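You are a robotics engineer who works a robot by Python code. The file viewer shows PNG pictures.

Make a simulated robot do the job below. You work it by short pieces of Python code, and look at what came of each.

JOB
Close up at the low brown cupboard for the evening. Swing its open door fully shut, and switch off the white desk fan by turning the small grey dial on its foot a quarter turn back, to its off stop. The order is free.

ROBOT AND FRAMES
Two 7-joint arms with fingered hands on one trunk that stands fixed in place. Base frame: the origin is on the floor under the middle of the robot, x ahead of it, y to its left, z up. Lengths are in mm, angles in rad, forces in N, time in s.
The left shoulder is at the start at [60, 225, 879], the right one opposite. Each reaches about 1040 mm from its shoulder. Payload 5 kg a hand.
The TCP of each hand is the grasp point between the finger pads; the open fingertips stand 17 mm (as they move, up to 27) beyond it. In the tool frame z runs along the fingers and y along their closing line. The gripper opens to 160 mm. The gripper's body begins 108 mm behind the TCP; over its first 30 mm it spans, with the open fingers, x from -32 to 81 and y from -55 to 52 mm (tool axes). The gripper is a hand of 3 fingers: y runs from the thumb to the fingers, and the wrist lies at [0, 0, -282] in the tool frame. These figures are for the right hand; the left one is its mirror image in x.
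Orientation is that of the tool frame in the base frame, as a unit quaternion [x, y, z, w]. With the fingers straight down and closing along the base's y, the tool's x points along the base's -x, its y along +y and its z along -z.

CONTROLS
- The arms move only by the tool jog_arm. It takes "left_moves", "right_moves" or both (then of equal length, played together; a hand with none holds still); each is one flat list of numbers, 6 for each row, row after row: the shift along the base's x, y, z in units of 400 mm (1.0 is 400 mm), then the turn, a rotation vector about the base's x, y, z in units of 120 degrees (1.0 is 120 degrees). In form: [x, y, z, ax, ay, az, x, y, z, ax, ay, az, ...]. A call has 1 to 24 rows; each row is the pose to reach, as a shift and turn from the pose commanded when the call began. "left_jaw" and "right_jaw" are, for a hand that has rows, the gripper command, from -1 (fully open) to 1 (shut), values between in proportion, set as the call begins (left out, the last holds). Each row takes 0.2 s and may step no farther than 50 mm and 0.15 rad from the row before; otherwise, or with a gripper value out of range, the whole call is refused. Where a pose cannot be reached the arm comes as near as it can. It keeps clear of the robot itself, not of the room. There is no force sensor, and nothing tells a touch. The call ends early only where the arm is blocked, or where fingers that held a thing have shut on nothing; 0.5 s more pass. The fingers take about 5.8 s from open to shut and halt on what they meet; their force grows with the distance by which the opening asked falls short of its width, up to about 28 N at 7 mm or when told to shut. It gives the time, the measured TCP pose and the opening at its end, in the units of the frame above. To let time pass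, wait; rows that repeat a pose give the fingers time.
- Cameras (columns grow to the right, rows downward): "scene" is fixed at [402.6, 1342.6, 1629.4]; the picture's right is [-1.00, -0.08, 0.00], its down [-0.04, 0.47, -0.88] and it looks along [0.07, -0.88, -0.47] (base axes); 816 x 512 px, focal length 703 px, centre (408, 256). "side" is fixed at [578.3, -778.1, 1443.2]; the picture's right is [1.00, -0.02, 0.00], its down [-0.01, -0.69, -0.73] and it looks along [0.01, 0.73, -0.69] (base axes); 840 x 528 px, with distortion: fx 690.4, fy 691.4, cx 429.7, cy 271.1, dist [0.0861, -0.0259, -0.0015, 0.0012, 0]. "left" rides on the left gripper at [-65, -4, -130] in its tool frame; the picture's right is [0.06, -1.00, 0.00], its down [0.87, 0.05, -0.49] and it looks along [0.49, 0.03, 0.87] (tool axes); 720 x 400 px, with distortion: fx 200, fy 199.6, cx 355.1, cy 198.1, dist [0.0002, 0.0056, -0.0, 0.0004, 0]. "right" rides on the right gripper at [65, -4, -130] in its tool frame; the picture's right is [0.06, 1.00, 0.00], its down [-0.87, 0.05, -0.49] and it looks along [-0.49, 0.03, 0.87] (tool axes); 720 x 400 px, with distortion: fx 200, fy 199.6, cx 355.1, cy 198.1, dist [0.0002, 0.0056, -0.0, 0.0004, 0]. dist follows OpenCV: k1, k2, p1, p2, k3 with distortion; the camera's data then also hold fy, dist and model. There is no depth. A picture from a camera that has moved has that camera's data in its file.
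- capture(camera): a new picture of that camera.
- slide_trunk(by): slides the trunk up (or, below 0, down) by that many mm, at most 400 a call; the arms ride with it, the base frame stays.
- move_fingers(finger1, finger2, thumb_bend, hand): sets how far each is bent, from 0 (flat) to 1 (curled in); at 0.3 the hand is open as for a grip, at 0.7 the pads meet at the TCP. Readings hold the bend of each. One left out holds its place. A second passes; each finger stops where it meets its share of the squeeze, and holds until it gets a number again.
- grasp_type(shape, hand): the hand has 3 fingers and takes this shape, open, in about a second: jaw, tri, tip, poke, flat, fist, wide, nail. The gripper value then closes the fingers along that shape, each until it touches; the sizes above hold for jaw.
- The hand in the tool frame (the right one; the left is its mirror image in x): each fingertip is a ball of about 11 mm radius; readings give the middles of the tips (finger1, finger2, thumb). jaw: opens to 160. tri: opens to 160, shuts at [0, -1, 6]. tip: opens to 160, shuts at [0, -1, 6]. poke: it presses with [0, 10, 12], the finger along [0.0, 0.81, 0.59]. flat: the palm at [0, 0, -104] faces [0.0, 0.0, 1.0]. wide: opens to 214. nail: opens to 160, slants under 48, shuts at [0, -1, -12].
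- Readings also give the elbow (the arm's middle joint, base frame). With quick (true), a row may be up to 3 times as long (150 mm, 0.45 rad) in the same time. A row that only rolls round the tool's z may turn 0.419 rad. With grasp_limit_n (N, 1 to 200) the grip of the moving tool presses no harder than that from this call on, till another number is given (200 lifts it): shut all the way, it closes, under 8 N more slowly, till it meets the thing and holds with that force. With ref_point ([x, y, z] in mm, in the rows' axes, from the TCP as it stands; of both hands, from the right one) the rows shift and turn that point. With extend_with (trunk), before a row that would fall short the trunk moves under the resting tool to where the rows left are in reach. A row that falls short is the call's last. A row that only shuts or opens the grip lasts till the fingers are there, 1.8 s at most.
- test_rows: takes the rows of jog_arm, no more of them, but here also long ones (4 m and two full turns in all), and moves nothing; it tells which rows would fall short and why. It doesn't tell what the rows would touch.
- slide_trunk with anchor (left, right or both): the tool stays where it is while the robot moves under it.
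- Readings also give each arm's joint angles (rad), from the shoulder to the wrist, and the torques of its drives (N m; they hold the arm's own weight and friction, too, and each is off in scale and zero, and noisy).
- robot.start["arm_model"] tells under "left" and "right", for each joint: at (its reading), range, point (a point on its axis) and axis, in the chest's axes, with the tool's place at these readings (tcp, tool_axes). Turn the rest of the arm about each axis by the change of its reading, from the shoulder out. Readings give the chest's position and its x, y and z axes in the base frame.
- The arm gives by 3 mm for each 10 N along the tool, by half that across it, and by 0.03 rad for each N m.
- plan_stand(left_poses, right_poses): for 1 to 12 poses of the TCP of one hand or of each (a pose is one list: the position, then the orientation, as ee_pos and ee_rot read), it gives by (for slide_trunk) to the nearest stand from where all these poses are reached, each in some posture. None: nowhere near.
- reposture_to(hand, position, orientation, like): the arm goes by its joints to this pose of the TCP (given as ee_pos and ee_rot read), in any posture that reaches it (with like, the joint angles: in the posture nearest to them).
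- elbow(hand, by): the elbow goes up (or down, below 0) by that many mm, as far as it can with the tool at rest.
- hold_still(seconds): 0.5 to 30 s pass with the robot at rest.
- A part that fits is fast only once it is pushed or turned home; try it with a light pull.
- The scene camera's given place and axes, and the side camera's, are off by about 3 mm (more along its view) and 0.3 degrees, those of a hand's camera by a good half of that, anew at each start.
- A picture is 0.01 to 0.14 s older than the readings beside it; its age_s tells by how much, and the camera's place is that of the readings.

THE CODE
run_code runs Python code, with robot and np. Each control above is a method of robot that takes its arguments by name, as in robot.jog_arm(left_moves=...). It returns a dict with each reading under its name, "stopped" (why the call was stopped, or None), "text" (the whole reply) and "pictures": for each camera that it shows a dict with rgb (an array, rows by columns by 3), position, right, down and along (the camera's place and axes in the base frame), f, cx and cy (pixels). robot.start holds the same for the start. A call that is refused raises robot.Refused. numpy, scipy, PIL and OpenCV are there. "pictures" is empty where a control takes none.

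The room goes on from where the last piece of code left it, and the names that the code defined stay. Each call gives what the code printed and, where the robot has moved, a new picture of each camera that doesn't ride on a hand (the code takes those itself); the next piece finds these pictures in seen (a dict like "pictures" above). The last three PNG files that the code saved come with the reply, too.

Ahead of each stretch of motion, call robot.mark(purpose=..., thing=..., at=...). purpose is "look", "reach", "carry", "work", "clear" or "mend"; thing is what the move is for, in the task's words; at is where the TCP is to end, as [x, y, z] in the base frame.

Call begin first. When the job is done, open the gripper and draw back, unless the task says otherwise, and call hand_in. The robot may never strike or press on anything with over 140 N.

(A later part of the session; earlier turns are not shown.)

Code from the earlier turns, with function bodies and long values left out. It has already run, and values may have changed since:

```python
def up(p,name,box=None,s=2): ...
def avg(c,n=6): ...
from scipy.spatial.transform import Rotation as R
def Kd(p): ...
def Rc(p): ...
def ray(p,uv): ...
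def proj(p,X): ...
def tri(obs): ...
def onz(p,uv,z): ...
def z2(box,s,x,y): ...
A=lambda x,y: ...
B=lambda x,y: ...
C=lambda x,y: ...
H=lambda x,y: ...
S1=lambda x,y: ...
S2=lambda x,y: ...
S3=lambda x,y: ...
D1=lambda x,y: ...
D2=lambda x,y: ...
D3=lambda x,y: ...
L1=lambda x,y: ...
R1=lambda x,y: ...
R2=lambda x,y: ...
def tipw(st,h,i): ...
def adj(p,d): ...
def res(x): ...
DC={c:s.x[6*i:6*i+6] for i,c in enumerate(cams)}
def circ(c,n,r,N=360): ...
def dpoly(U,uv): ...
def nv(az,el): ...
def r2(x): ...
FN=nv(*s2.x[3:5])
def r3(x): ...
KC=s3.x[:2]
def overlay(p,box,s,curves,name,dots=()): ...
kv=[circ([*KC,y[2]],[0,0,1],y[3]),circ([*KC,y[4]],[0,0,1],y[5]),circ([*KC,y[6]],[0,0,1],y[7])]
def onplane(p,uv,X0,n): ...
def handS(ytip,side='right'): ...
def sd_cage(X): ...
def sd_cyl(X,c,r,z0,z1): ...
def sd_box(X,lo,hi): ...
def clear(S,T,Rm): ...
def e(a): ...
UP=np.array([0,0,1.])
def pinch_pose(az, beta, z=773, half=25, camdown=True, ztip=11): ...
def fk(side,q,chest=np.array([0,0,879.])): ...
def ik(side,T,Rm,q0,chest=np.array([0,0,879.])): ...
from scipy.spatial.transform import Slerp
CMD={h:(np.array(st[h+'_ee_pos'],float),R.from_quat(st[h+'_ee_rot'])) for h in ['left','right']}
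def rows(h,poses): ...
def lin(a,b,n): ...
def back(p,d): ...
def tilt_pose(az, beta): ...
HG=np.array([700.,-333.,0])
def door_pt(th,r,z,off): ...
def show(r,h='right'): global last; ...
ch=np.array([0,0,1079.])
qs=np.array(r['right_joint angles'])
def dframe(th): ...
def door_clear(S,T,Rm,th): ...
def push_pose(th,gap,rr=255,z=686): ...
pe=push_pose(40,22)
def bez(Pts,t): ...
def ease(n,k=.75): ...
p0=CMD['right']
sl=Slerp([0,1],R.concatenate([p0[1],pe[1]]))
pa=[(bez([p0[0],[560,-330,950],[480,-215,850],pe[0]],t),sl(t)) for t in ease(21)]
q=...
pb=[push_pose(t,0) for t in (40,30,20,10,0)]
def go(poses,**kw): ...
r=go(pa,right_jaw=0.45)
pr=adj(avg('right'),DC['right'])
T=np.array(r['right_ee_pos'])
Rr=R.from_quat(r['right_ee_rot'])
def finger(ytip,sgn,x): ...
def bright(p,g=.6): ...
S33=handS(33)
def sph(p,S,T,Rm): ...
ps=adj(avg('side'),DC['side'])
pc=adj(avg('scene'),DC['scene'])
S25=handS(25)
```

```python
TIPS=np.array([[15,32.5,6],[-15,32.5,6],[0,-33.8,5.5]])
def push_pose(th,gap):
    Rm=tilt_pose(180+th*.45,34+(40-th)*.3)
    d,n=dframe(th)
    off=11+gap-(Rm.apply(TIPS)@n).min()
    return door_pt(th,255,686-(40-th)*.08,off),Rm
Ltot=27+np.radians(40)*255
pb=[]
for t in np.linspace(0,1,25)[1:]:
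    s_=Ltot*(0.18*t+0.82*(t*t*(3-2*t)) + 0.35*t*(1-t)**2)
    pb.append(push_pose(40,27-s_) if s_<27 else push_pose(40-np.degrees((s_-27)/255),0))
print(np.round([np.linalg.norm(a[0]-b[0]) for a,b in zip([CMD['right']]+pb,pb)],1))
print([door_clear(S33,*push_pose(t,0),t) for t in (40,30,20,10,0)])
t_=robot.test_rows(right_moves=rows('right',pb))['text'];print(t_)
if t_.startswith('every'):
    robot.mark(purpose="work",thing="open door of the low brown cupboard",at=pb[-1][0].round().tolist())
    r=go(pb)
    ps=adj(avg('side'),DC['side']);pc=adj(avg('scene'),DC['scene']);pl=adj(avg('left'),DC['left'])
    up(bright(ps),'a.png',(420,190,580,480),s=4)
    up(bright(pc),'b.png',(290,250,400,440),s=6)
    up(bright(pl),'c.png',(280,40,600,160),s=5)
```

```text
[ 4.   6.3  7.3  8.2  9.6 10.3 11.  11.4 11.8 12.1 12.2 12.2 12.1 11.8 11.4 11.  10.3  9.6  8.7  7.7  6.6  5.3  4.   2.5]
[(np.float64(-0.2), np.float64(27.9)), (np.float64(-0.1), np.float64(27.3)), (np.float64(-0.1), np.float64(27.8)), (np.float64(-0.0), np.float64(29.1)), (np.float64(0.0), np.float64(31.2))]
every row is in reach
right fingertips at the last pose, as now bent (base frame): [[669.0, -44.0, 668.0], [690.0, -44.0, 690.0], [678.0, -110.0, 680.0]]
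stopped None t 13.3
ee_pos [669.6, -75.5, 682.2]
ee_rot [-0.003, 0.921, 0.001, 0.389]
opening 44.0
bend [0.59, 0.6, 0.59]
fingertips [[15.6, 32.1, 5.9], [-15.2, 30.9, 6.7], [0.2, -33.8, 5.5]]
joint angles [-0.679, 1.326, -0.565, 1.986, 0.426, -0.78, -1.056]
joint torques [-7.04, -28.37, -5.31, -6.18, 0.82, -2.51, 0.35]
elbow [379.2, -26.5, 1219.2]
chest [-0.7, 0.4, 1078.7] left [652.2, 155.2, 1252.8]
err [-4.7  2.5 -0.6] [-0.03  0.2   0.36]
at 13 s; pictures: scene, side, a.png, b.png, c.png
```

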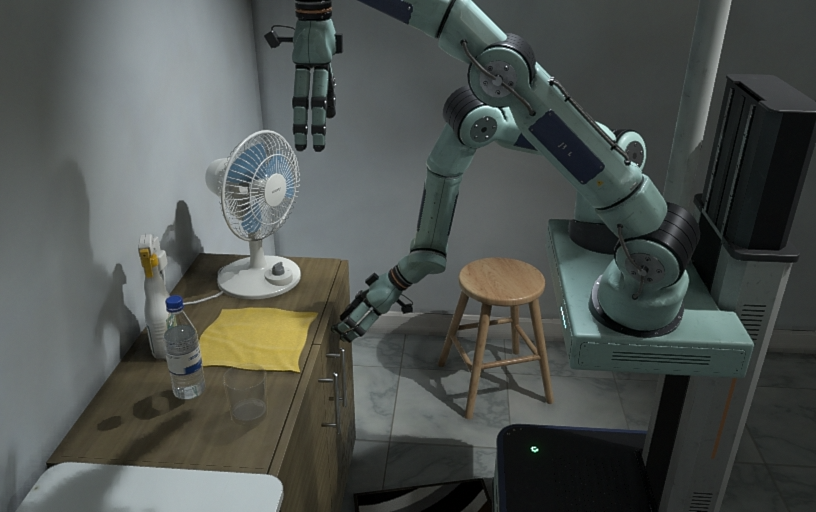

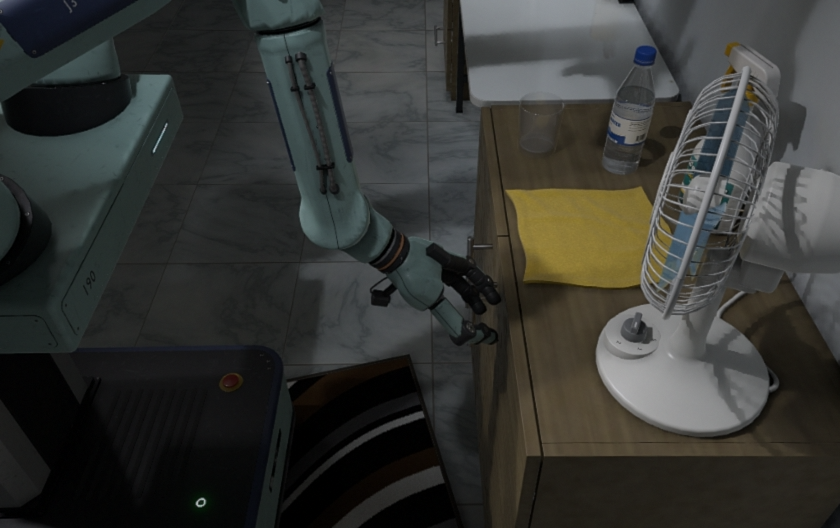

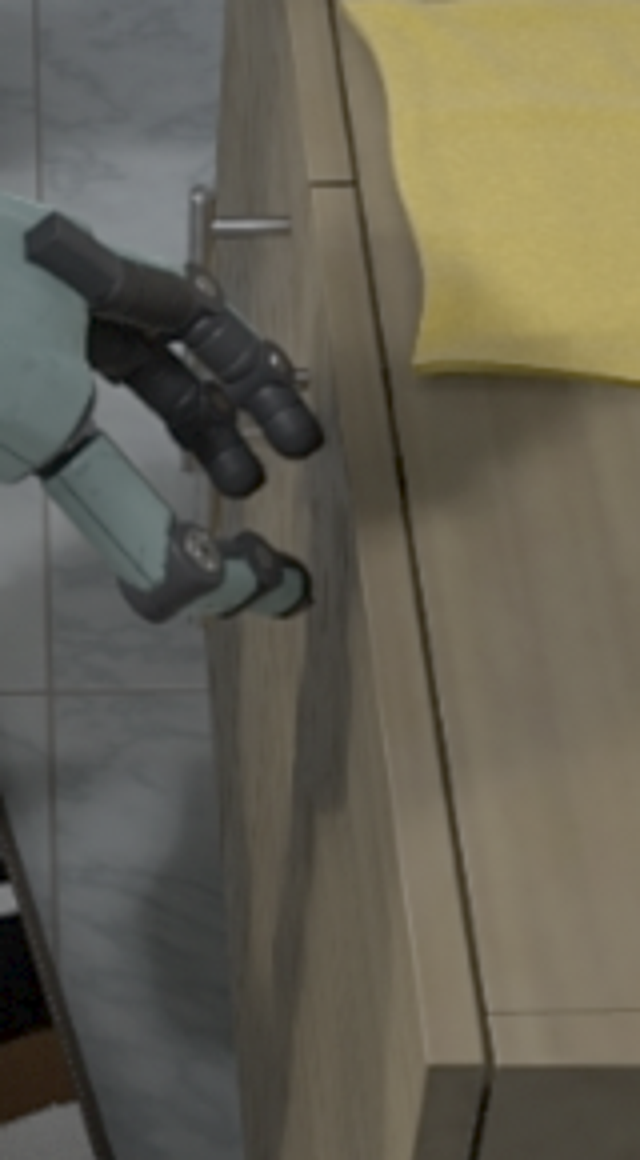

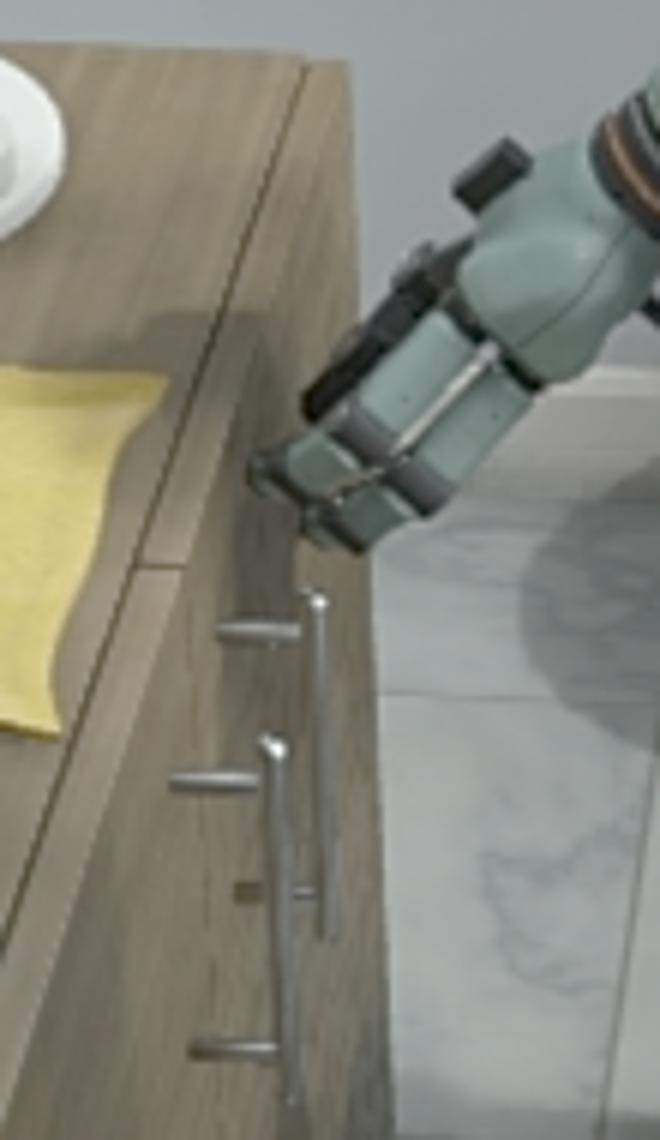

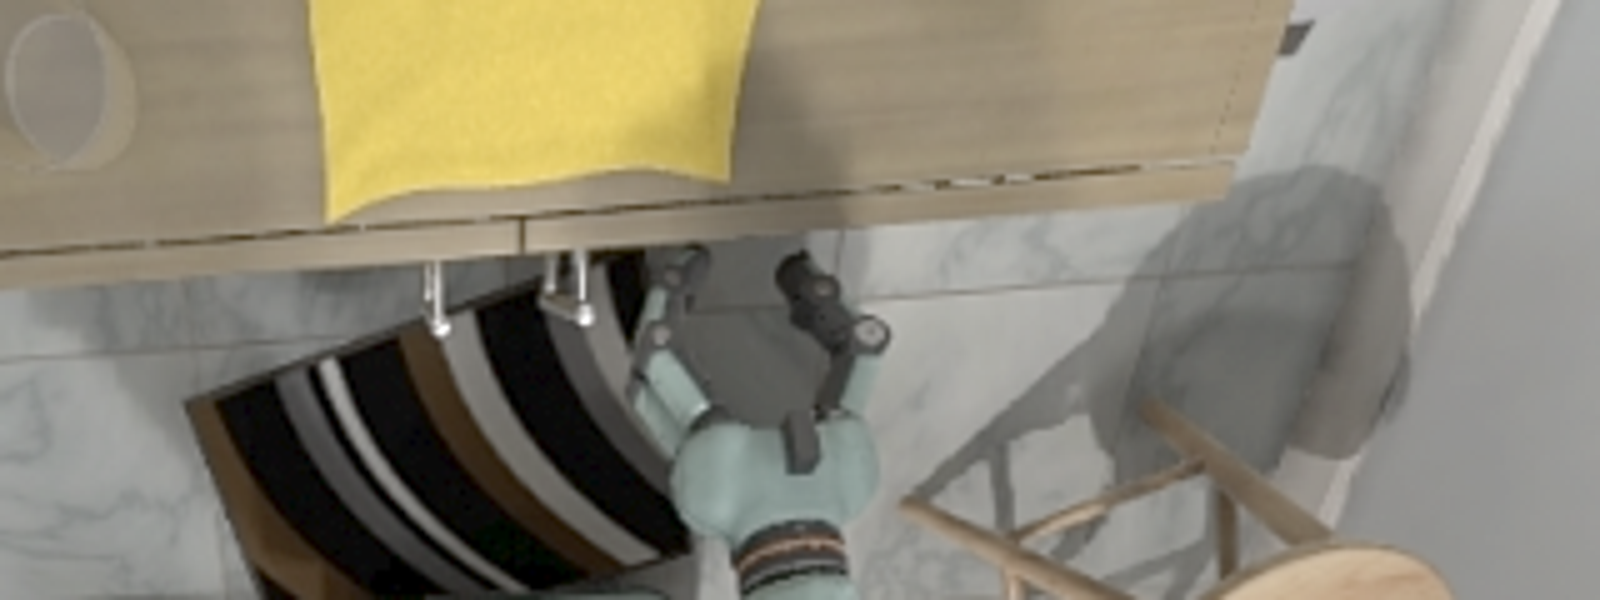

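```python
def tipc(p,r,rad=10): return [circ(tipw(r,'right',i),tipw(r,'right',i)-p['position'],rad,32) for i in range(3)]
overlay(bright(ps),(440,260,520,360),10,tipc(ps,r),'a.png')
overlay(bright(pc),(320,295,380,350),14,tipc(pc,r),'b.png')
overlay(bright(pl),(395,75,475,135),12,tipc(pl,r)+[np.array([[700,-333,720],[700,66,720.]])],'c.png')
print([tipw(r,'right',i).round(1) for i in range(3)])
```

```text
[array([662.8, -43.5, 666.9]), array([684.8, -44.5, 688.4]), array([ 673.6, -109.3,  678.2])]
at 13 s; pictures: a.png, b.png, c.png
```

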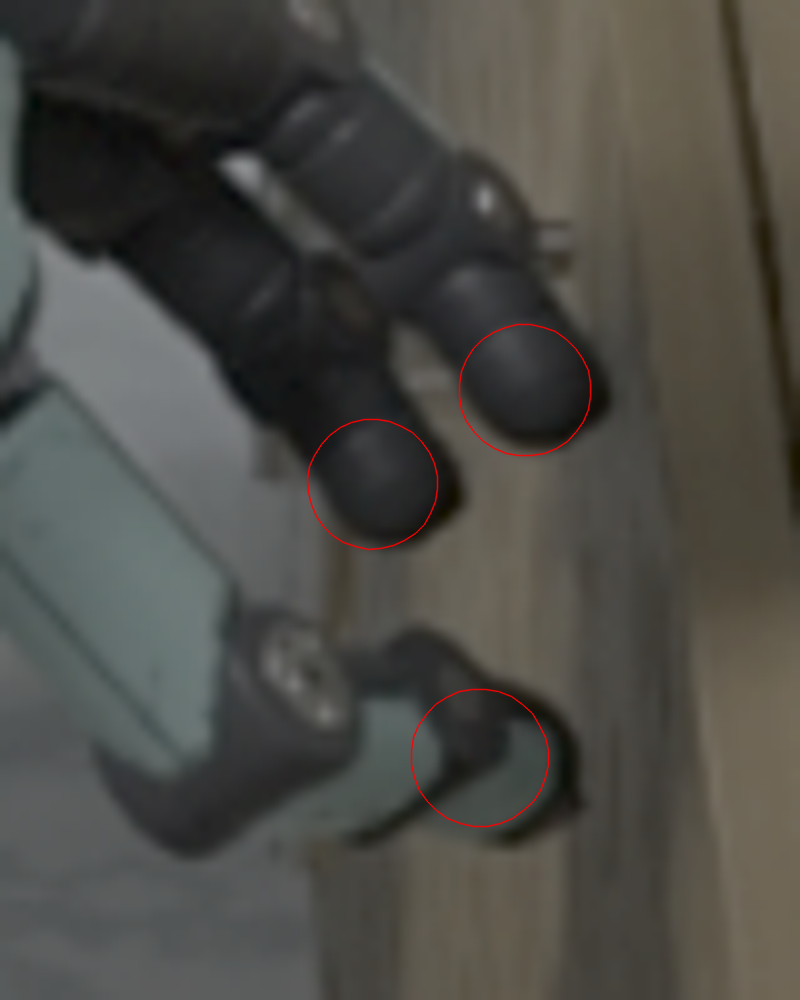

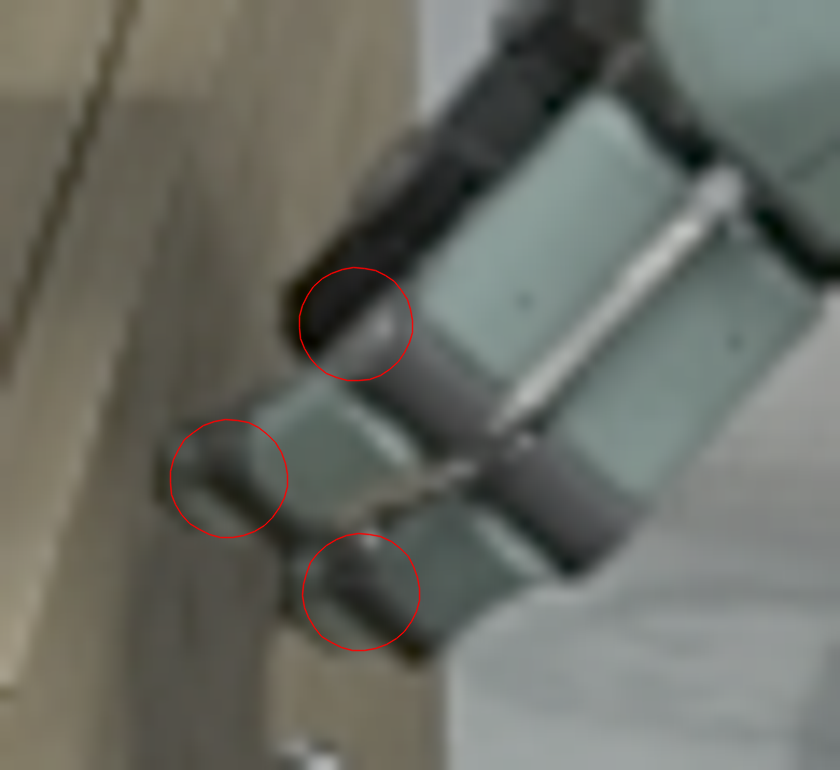

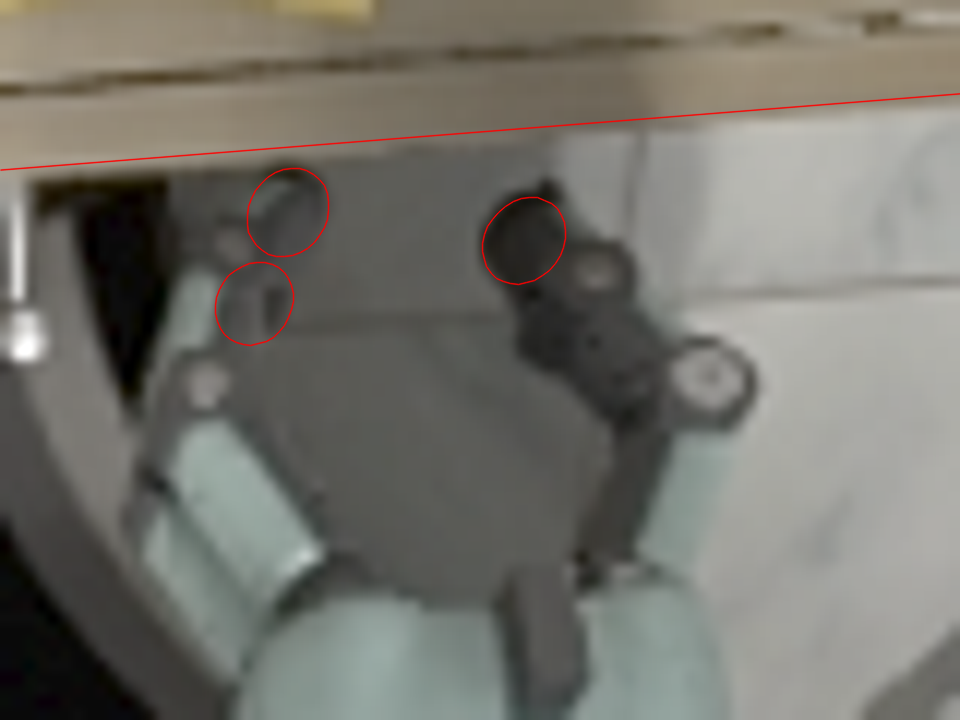

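```python
KC0=KC.copy()
def pinch_pose(az,beta=63,z=776,kc=None):
    kc=KC0+[-1.3,0] if kc is None else kc
    f=np.array([15.3,24.1,6]);t=np.array([0,-25.7,5.5]);M=(f+t)/2;u=f-t;u[2]=0;u/=np.linalg.norm(u)
    zw=-(e(az)*np.sin(np.radians(beta))+UP*np.cos(np.radians(beta)));uw=e(az-90)
    Mt=np.c_[np.cross(u,[0,0,1]),u,[0,0,1]];Mw=np.c_[np.cross(uw,zw),uw,zw]
    Rm=R.from_matrix(Mw@Mt.T); return np.r_[kc,z]-Rm.apply(M),Rm
AZ0=121
G0=pinch_pose(AZ0);PG=back(G0,38);PG=(PG[0]+4*UP+4*FN,PG[1])
p0=CMD['right'];sl=Slerp([0,1],R.concatenate([p0[1],PG[1]]))
def sm(t,a,b): u=np.clip((t-a)/(b-a),0,1); return .5*u+.5*u*u*(3-2*u)
pc_=[(bez([p0[0],[590,-100,740],[690,-110,850],PG[0]],t),sl(sm(t,.12,1))) for t in ease(22,.6)]
q=np.array(r['right_joint angles'])
for T,Rm in pc_:
    q,err=ik('right',T,Rm,q,ch); p=fk('right',q,ch)[2]
    print(T.round(),q.round(2),p[3].round(),p[5].round(),[float(v) for v in door_clear(S33,T,Rm,0)],[float(v) for v in clear(S33,T,Rm).values()])
print(max((a[1]*b[1].inv()).magnitude() for a,b in zip([p0]+pc_,pc_)))
turn=[pinch_pose(a) for a in np.linspace(AZ0,AZ0+100,11)]
for T,Rm in turn:
    q,err=ik('right',T,Rm,q,ch); p=fk('right',q,ch)[2]
    print(T.round(),q.round(2),p[3].round(),p[5].round(),[float(v) for v in clear(S25,T,Rm).values()])
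print(robot.test_rows(right_moves=rows('right',pc_[1::2]+turn))['text'])
```

```text
[669. -79. 687.] [-0.68  1.32 -0.57  2.    0.43 -0.79 -1.05] [ 381.  -28. 1224.] [466. -79. 882.] [5.2, 34.7] [248.0, 232.0, 154.7, 5.0]
[663. -81. 692.] [-0.69  1.3  -0.57  2.03  0.44 -0.81 -1.05] [ 379.  -29. 1230.] [460. -81. 888.] [11.3, 39.8] [251.0, 236.0, 157.9, 11.0]
[657. -83. 698.] [-0.7   1.29 -0.57  2.06  0.44 -0.82 -1.04] [ 376.  -30. 1237.] [454. -83. 894.] [17.6, 46.6] [251.0, 240.0, 161.0, 18.0]
[651. -86. 706.] [-0.71  1.27 -0.57  2.09  0.44 -0.83 -1.04] [ 373.  -31. 1245.] [448. -85. 902.] [23.1, 54.2] [250.0, 243.0, 163.7, 23.0]
[647. -88. 715.] [-0.74  1.26 -0.58  2.11  0.49 -0.83 -1.03] [ 365.  -24. 1251.] [441. -81. 909.] [26.6, 60.6] [250.0, 246.0, 166.5, 27.0]
[644. -91. 726.] [-0.77  1.25 -0.59  2.13  0.55 -0.82 -1.02] [ 356.  -16. 1257.] [436. -74. 916.] [29.9, 67.6] [248.0, 248.0, 168.4, 30.0]
[643. -94. 737.] [-0.81  1.25 -0.61  2.13  0.63 -0.8  -1.02] [ 345.   -4. 1261.] [433. -65. 922.] [33.8, 75.1] [242.0, 249.0, 169.2, 34.0]
[645. -97. 748.] [-0.86  1.26 -0.63  2.12  0.72 -0.76 -1.03] [ 332.    9. 1264.] [434. -53. 929.] [38.7, 83.5] [230.0, 249.0, 168.6, 39.0]
[ 650. -100.  760.] [-0.92  1.28 -0.67  2.1   0.83 -0.7  -1.04] [ 318.   26. 1263.] [438. -40. 935.] [40.1, 92.9] [217.0, 242.0, 161.7, 40.0]
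[ 658. -104.  772.] [-0.98  1.31 -0.72  2.06  0.96 -0.62 -1.09] [ 302.   44. 1258.] [446. -25. 940.] [39.2, 102.7] [201.0, 231.0, 151.9, 39.0]
[ 668. -107.  782.] [-1.04  1.36 -0.78  2.    1.13 -0.52 -1.17] [ 285.   66. 1246.] [459.  -9. 945.] [41.8, 113.6] [184.0, 218.0, 140.8, 42.0]
[ 680. -111.  792.] [-1.08  1.41 -0.85  1.93  1.39 -0.43 -1.36] [ 274.   82. 1230.] [477.   7. 948.] [48.6, 124.2] [165.0, 202.0, 129.0, 49.0]
[ 694. -114.  801.] [-1.03  1.39 -0.8   1.84  1.71 -0.52 -1.6 ] [ 290.   68. 1235.] [499.  22. 951.] [57.6, 134.2] [146.0, 185.0, 116.9, 58.0]
[ 710. -118.  807.] [-0.97  1.37 -0.75  1.74  1.93 -0.64 -1.73] [ 309.   52. 1235.] [524.  35. 952.] [66.7, 129.8] [126.0, 168.0, 105.0, 65.0]
[ 727. -122.  812.] [-0.91  1.37 -0.71  1.63  2.09 -0.76 -1.81] [ 326.   39. 1228.] [550.  46. 953.] [72.8, 125.6] [107.0, 149.0, 92.0, 71.0]
[ 744. -126.  815.] [-0.85  1.39 -0.68  1.52  2.21 -0.86 -1.85] [ 342.   29. 1217.] [578.  55. 952.] [75.3, 123.0] [89.0, 131.0, 77.3, 75.0]
[ 761. -131.  816.] [-0.8   1.41 -0.66  1.4   2.31 -0.95 -1.88] [ 357.   19. 1202.] [604.  61. 951.] [78.1, 121.4] [72.0, 113.0, 64.2, 76.0]
[ 778. -135.  816.] [-0.75  1.44 -0.65  1.28  2.38 -1.04 -1.91] [ 371.   10. 1186.] [629.  65. 948.] [75.6, 119.5] [58.0, 96.0, 53.2, 75.0]
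[ 793. -139.  814.] [-0.7   1.48 -0.63  1.17  2.45 -1.11 -1.93] [ 383.    0. 1168.] [652.  67. 945.] [72.3, 117.4] [46.0, 81.0, 44.8, 72.0]
[ 807. -142.  812.] [-0.66  1.51 -0.62  1.06  2.49 -1.17 -1.95] [ 393.   -8. 1150.] [671.  68. 941.] [69.9, 116.9] [37.0, 67.0, 38.6, 69.0]
[ 818. -145.  809.] [-0.62  1.54 -0.62  0.96  2.53 -1.23 -1.96] [ 401.  -16. 1133.] [686.  68. 938.] [69.7, 117.8] [30.0, 56.0, 34.3, 66.0]
[ 827. -148.  807.] [-0.58  1.57 -0.61  0.88  2.55 -1.27 -1.98] [ 407.  -23. 1118.] [698.  68. 935.] [70.8, 119.2] [26.0, 48.0, 29.0, 63.0]
0.10494111262316375
[ 848. -178.  785.] [-0.5   1.62 -0.62  0.78  2.54 -1.25 -2.02] [ 421.  -46. 1089.] [719.  37. 913.] [20.0, 15.0, 5.6, 42.0]
[ 848. -179.  785.] [-0.59  1.53 -0.68  1.09  2.29 -0.92 -1.97] [ 408.  -28. 1134.] [684.  11. 913.] [26.0, 18.0, 5.6, 42.0]
[ 848. -179.  785.] [-0.67  1.51 -0.79  1.3   1.98 -0.64 -1.83] [ 393.  -10. 1155.] [653. -21. 913.] [30.0, 21.0, 5.6, 42.0]
[ 848. -179.  785.] [-0.65  1.43 -0.75  1.46  1.41 -0.58 -1.45] [ 396.  -26. 1180.] [629. -58. 913.] [33.0, 24.0, 5.6, 42.0]
[ 848. -180.  785.] [-0.53  1.31 -0.61  1.57  0.95 -0.71 -1.2 ] [ 413.  -79. 1208.] [611. -98. 913.] [36.0, 28.0, 5.6, 42.0]
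[ 849. -180.  785.] [-0.41  1.23 -0.51  1.65  0.6  -0.8  -1.08] [ 426. -132. 1223.] [ 601. -141.  913.] [39.0, 32.0, 5.6, 42.0]
[ 849. -181.  785.] [-0.28  1.17 -0.44  1.68  0.28 -0.85 -1.01] [ 433. -182. 1228.] [ 598. -185.  913.] [41.0, 30.0, 5.6, 42.0]
[ 849. -181.  785.] [-0.17  1.13 -0.39  1.66 -0.05 -0.85 -0.93] [ 435. -226. 1227.] [ 603. -229.  913.] [43.0, 25.0, 5.6, 42.0]
[ 849. -181.  785.] [-0.07  1.11 -0.37  1.61 -0.39 -0.85 -0.81] [ 436. -262. 1220.] [ 615. -271.  913.] [44.0, 21.0, 5.6, 42.0]
[ 850. -181.  785.] [-0.01  1.12 -0.37  1.51 -0.73 -0.88 -0.61] [ 438. -284. 1208.] [ 635. -310.  913.] [33.0, 17.0, 5.6, 42.0]
[ 850. -181.  785.] [ 0.04  1.16 -0.41  1.37 -1.   -0.99 -0.38] [ 442. -295. 1189.] [ 661. -346.  913.] [23.0, 14.0, 5.6, 42.0]
every row is in reach
right fingertips at the last pose, as now bent (base frame): [[830.0, -151.0, 779.0], [846.0, -150.0, 804.0], [872.0, -204.0, 775.0]]
at 13 s; pictures: scene, side
```

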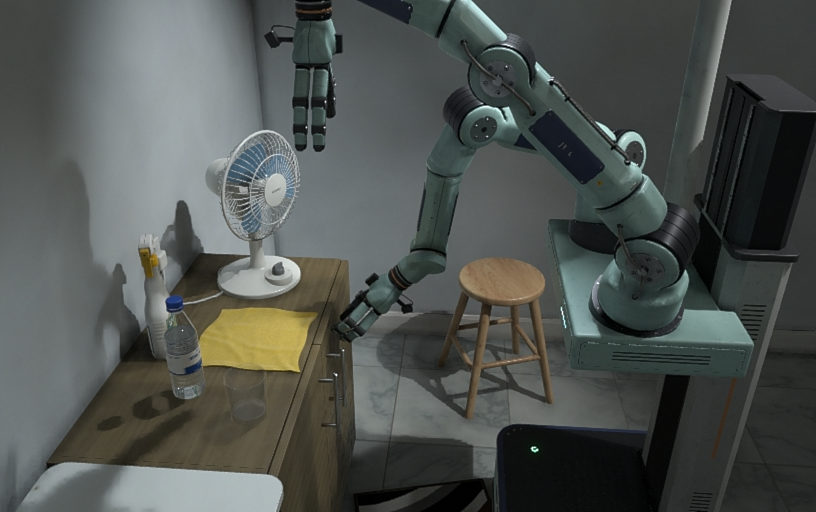

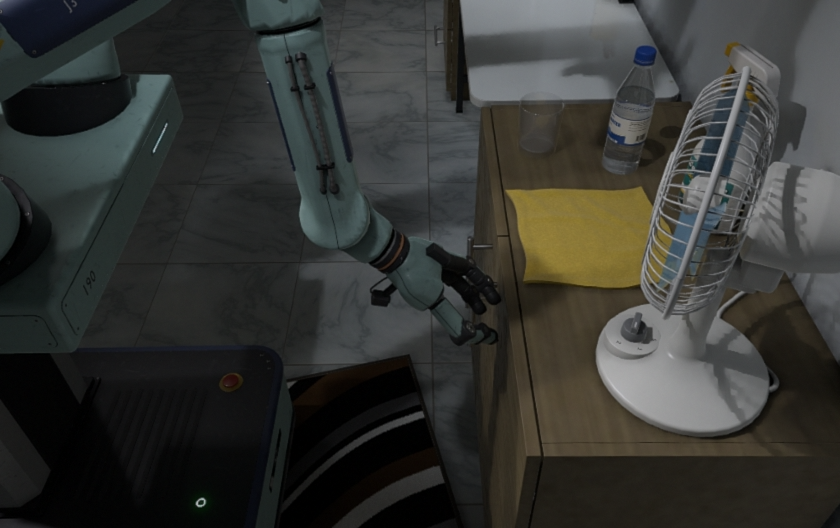

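```python
Rt_=R.from_rotvec([0,0,np.radians(180-AZ0)])*PG[1]
slt=Slerp([0,1],R.concatenate([p0[1],Rt_]))
pc_=[(bez([p0[0],[590,-100,740],[700,-120,850],PG[0]],t),R.from_rotvec([0,0,-np.radians(180-AZ0)*sm(t,.28,1)])*slt(sm(t,.1,.7))) for t in ease(23,.6)]
q=np.array(r['right_joint angles']);E=[];Cc=[]
for T,Rm in pc_:
    q,err=ik('right',T,Rm,q,ch); E.append(fk('right',q,ch)[2][3][1]); c=clear(S33,T,Rm);Cc.append([c['cage'],c['cup'],door_clear(S33,T,Rm,0)[1]])
print(np.round(E));print(np.array(Cc).T)
mx=max((a[1]*b[1].inv()).magnitude() for a,b in zip([p0]+pc_,pc_));print(mx)
t_=robot.test_rows(right_moves=rows('right',pc_))['text'];print(t_)
if t_.startswith('every') and mx<.149 and np.array(Cc)[4:].min()>20:
    robot.mark(purpose="reach",thing="small grey dial on the fan's foot",at=G0[0].round().tolist())
    r=go(pc_)
    ps=adj(avg('side'),DC['side']);pr=adj(avg('right'),DC['right'])
    overlay(bright(ps),(570,260,680,370),9,tipc(ps,r)+kv,'a.png')
    up(pr,'b.png',s=2)
    overlay(pr,(280,130,440,240),9,tipc(pr,r)+kv,'c.png')
```

```text
[-28. -29. -30. -32. -34. -38. -42. -42. -35. -24. -10.   6.  21.  28.  24.  13.   1.  -9. -17. -25. -31. -37. -41.]
[[247.  250.  251.  250.  249.  246.  241.  234.  222.  207.  190.  172.  153.  133.  114.   96.   80.   65.   53.   43.   35.   29.   26. ]
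 [  5.   11.   17.   22.   26.   30.   35.   40.   43.   42.   43.   48.   57.   62.   67.   71.   73.   74.   73.   71.   68.   66.   63. ]
 [ 34.5  39.4  45.7  53.2  60.1  67.4  75.2  83.5  92.8 103.3 114.3 124.9 134.8 131.5 123.5 121.2 118.9 118.7 117.7 116.5 116.8 117.9 119.2]]
0.12004824146047903
every row is in reach
right fingertips at the last pose, as now bent (base frame): [[859.0, -131.0, 800.0], [858.0, -147.0, 825.0], [800.0, -163.0, 796.0]]
stopped None t 18.4
ee_pos [827.8, -146.8, 807.3]
ee_rot [0.527, 0.671, -0.187, 0.486]
opening 43.3
bend [0.59, 0.59, 0.59]
fingertips [[15.6, 32.1, 5.9], [-14.5, 31.7, 7.1], [0.2, -33.8, 5.5]]
joint angles [-0.55, 1.559, -0.524, 0.864, 2.489, -1.318, -1.944]
joint torques [-10.09, -30.76, -2.33, -7.02, -1.38, -1.0, 0.15]
elbow [413.5, -32.5, 1119.7]
chest [-0.0, 0.5, 1079.7] left [652.7, 155.2, 1252.6]
err [0.6 0.8 0.7] [ 0.19  0.09 -0.2 ]
at 18 s; pictures: scene, side, a.png, b.png, c.png
```

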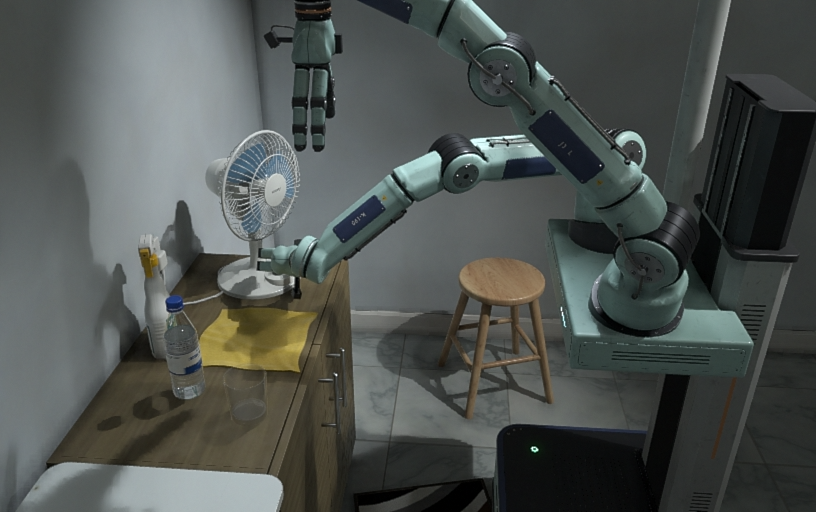

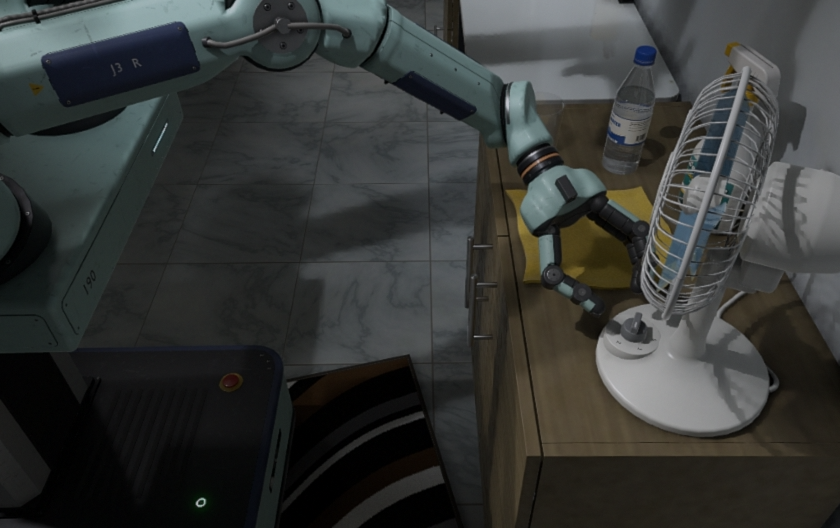

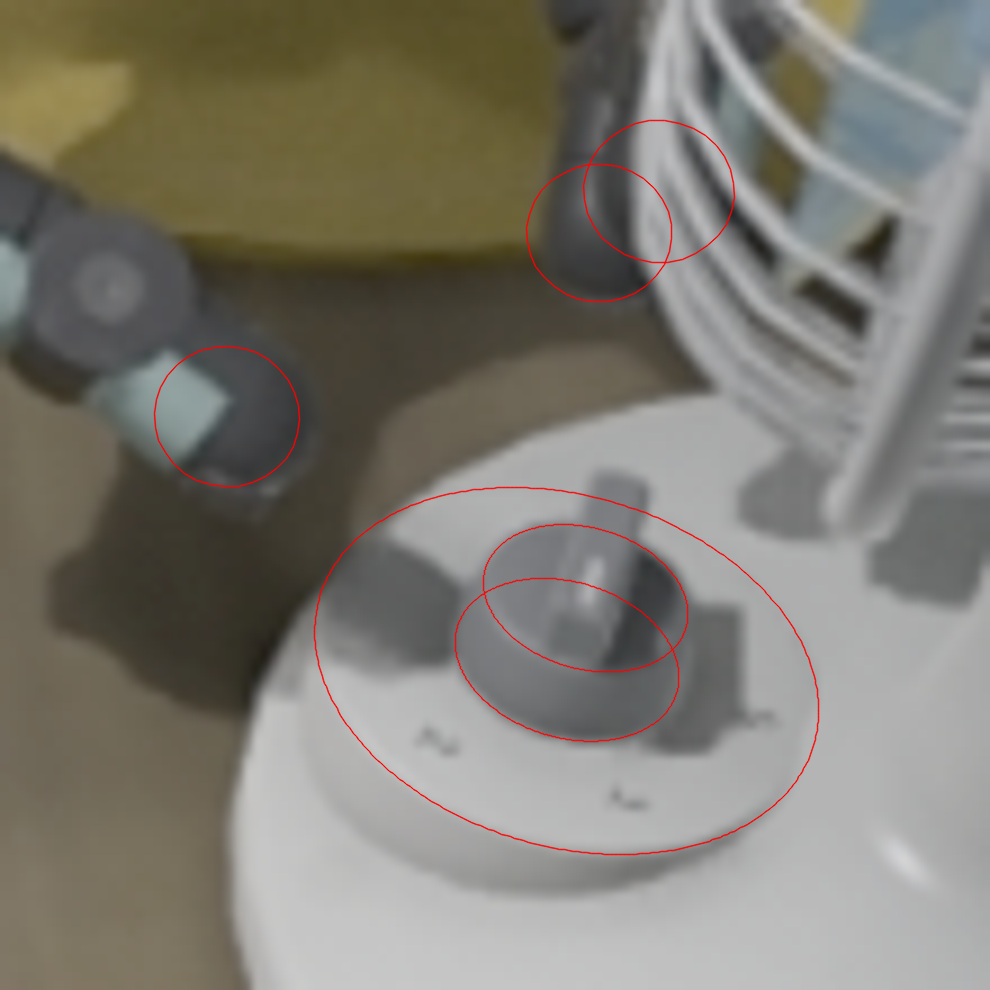

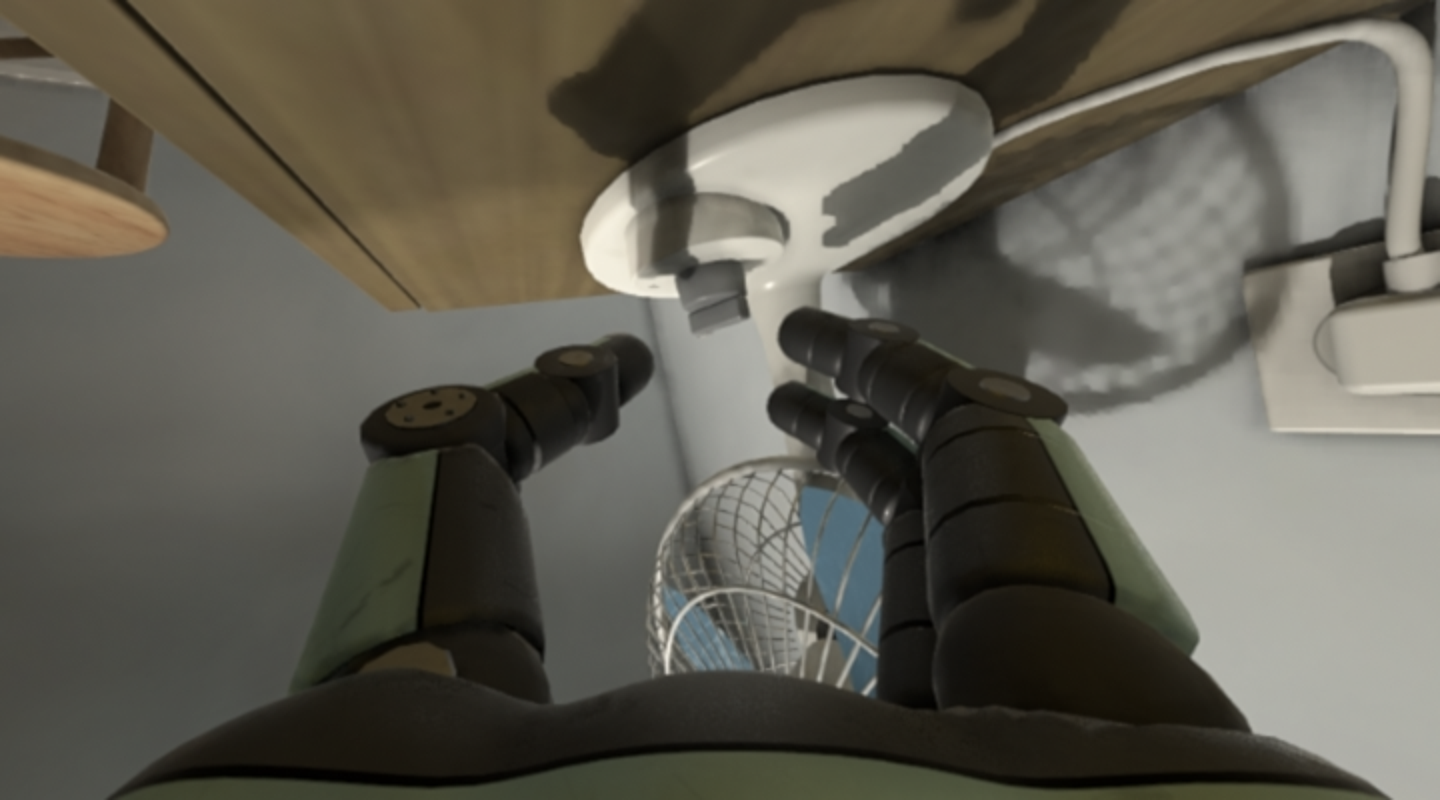

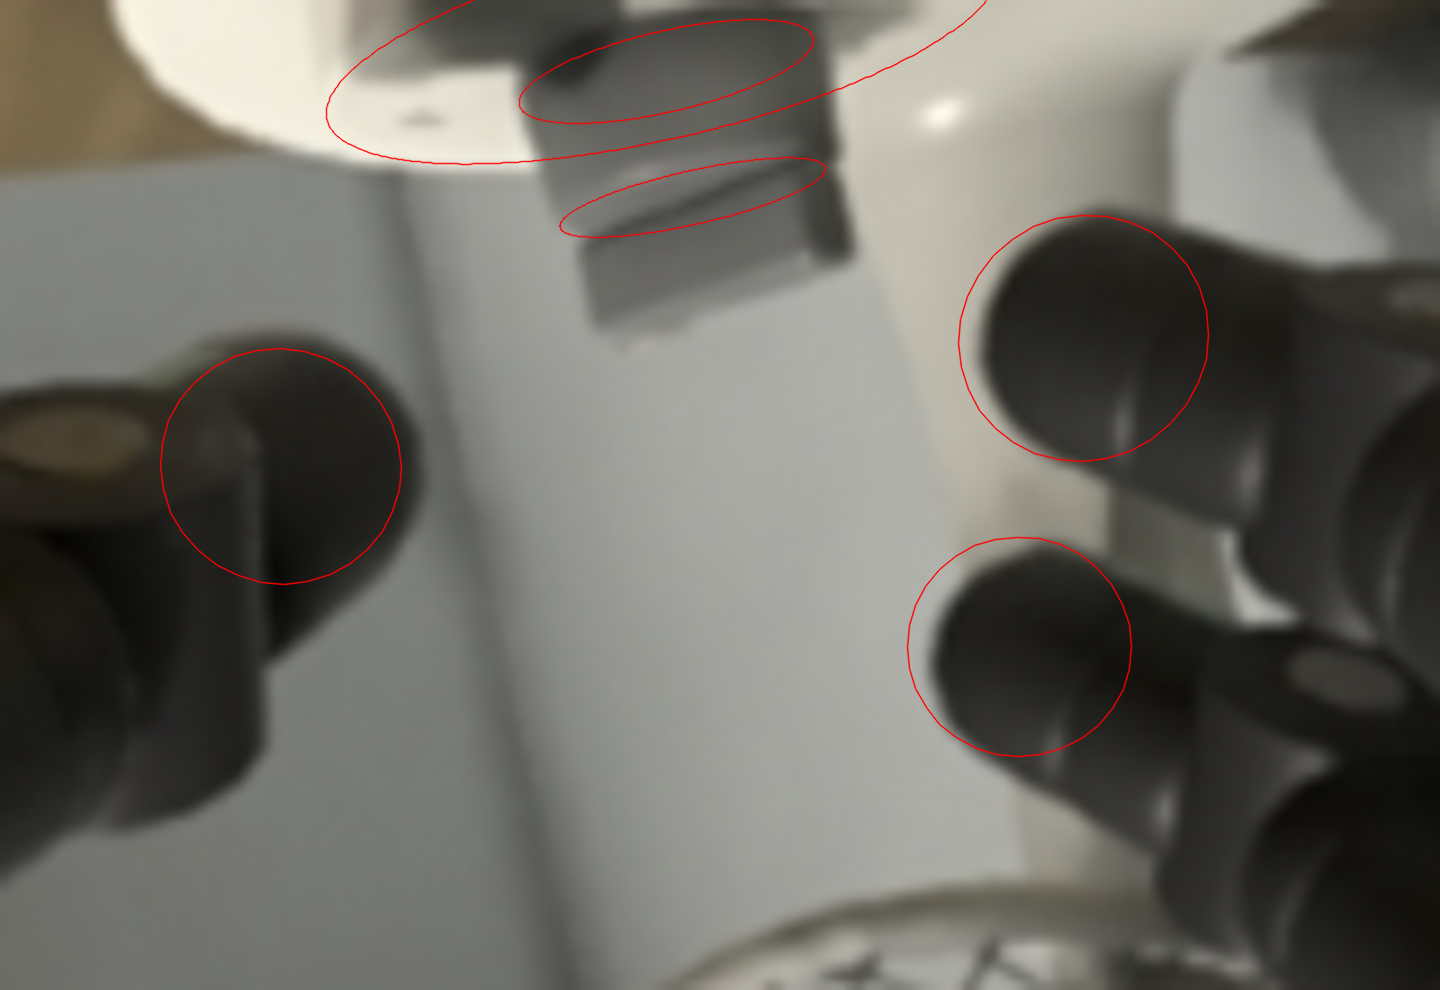

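```python
KCg=KC0+[-1.5,-0.6]; ZG=774.5
G0=pinch_pose(AZ0,z=ZG,kc=KCg)
p0=CMD['right']
pd=[(bez([p0[0],G0[0]+[-7,10,12],G0[0]],t),G0[1]) for t in ease(7,.6)]
robot.mark(purpose="reach",thing="small grey dial on the fan's foot",at=G0[0].round().tolist())
r=go(pd,right_jaw=0.53)
def look():
    global ps,pr
    ps=adj(avg('side'),DC['side']);pr=adj(avg('right'),DC['right'])
    overlay(bright(ps,.8),(585,275,685,375),9,[kv[2]],'a.png')
    up(bright(pr,.8),'b.png',(280,110,440,240),s=8)
    print([tipw(last,'right',i).round(1) for i in range(3)])
look()
```

```text
stopped None t 20.1
ee_pos [847.4, -178.5, 784.5]
ee_rot [0.527, 0.671, -0.187, 0.486]
opening 36.1
bend [0.61, 0.61, 0.61]
fingertips [[15.7, 28.6, 7.4], [-15.1, 29.6, 7.3], [0.2, -31.7, 4.4]]
joint angles [-0.478, 1.609, -0.553, 0.773, 2.482, -1.276, -1.995]
joint torques [-10.88, -31.86, -2.33, -7.1, -1.39, -0.99, 0.18]
elbow [425.2, -51.5, 1087.6]
chest [0.2, -0.7, 1077.9] left [653.2, 154.4, 1253.1]
err [-0.7  0.4  0.7] [ 0.19  0.09 -0.2 ]
[array([ 876.7, -165.2,  775.3]), array([ 876.6, -180.9,  801.7]), array([ 821.2, -193.6,  774. ])]
at 20 s; pictures: scene, side, a.png, b.png
```

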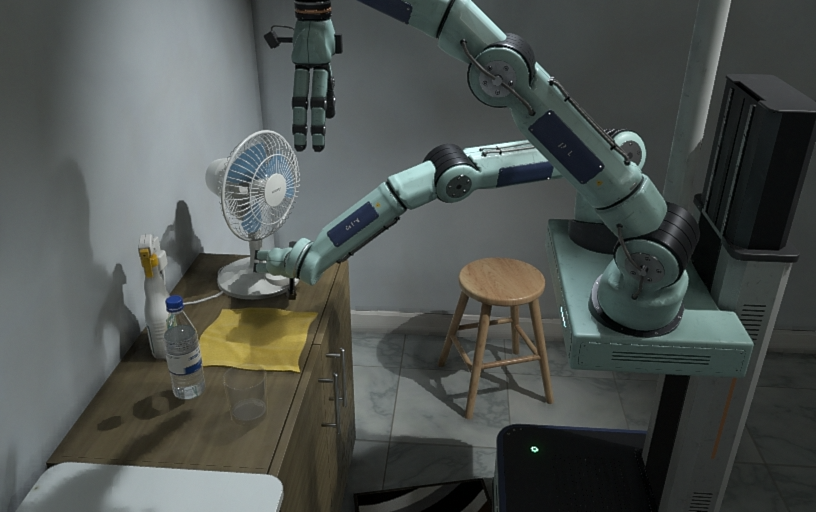

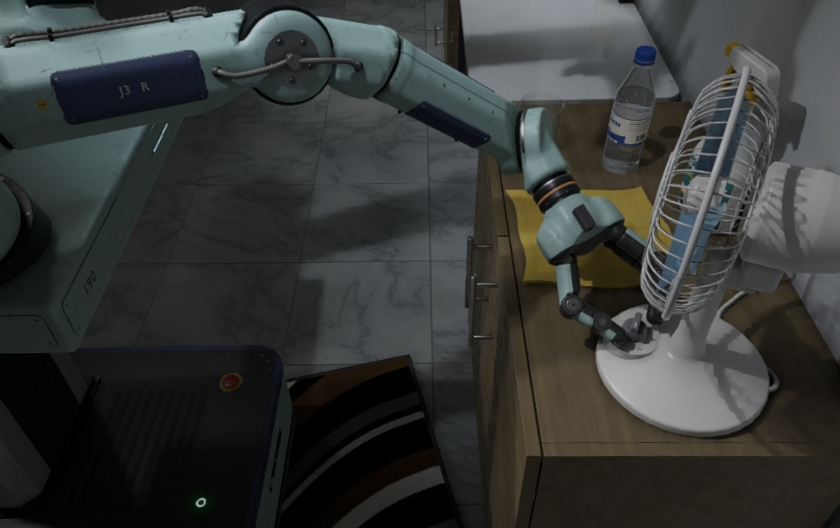

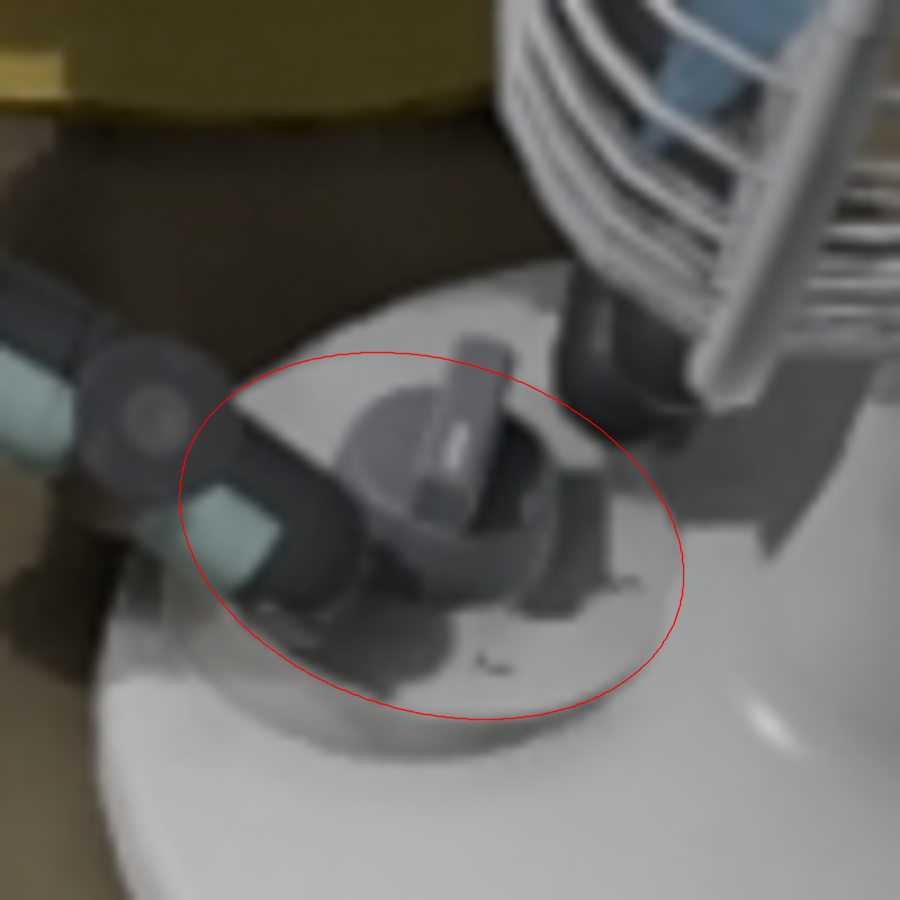

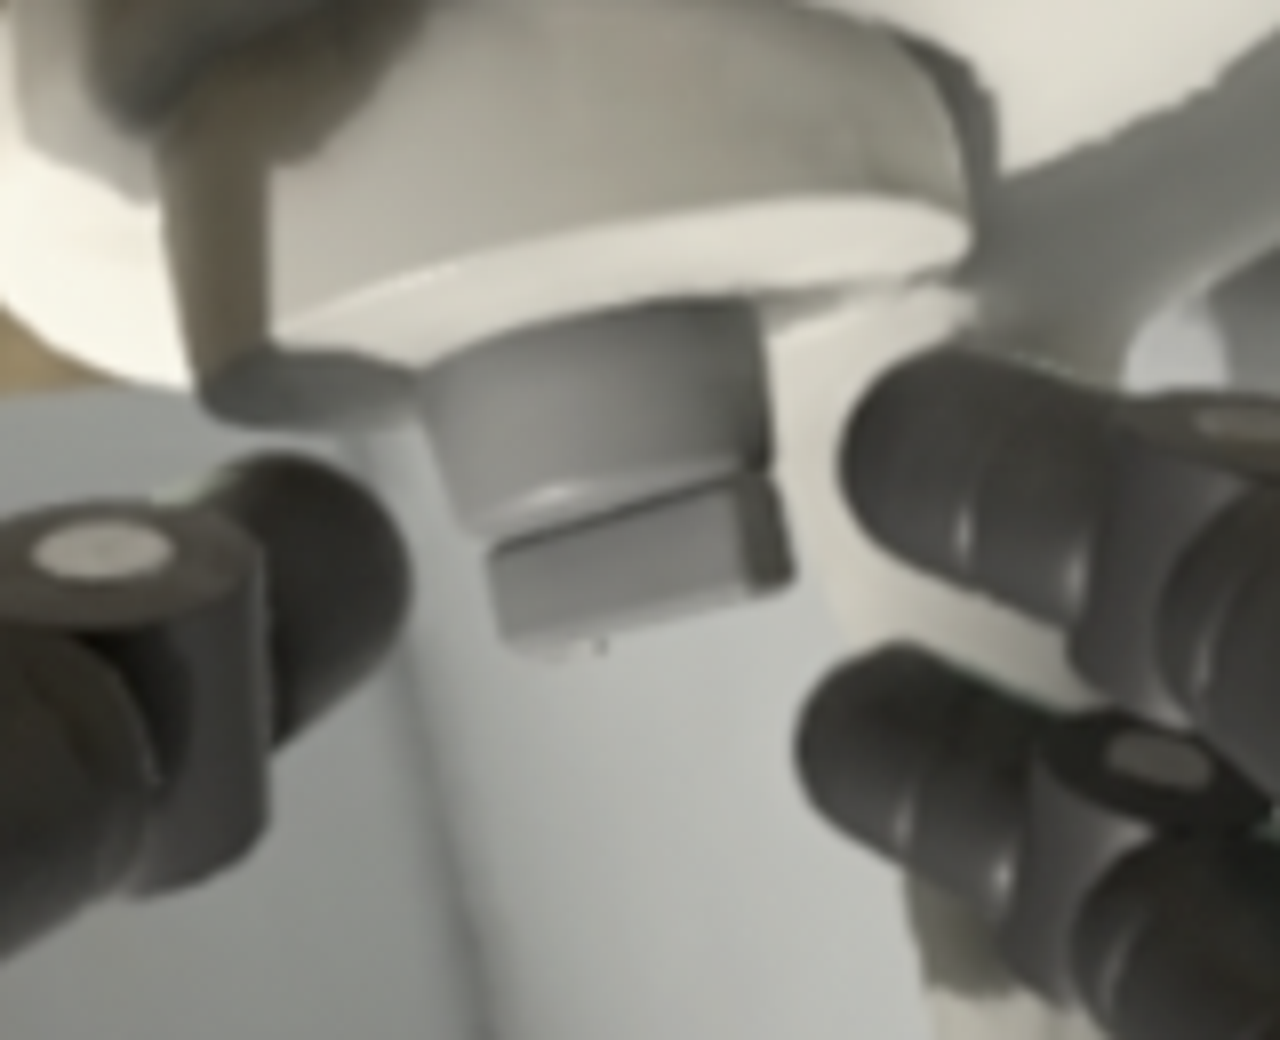

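```python
ZG=772.3
G0=pinch_pose(AZ0,z=ZG,kc=KCg)
robot.mark(purpose="reach",thing="small grey dial on the fan's foot",at=G0[0].round().tolist())
r=go([G0]*3,right_jaw=0.76,grasp_limit_n=20)
look()
```

```text
stopped None t 21.2
ee_pos [846.6, -179.4, 781.6]
ee_rot [0.528, 0.671, -0.188, 0.486]
opening 22.3
bend [0.64, 0.71, 0.65]
fingertips [[14.9, 23.2, 5.5], [-14.9, 11.5, 3.7], [-0.3, -21.4, 4.1]]
joint angles [-0.476, 1.613, -0.553, 0.773, 2.48, -1.274, -1.991]
joint torques [-12.44, -32.73, -2.39, -8.48, -1.94, -0.54, 0.11]
elbow [426.7, -53.7, 1091.6]
chest [0.0, -0.8, 1077.9] left [652.9, 154.1, 1253.2]
err [-1.5 -0.5 -0. ] [ 0.17  0.13 -0.33]
[array([ 870.2, -167.1,  772.5]), array([ 858.1, -185.8,  795.6]), array([ 829.4, -190.7,  774.4])]
at 21 s; pictures: scene, side, a.png, b.png
```

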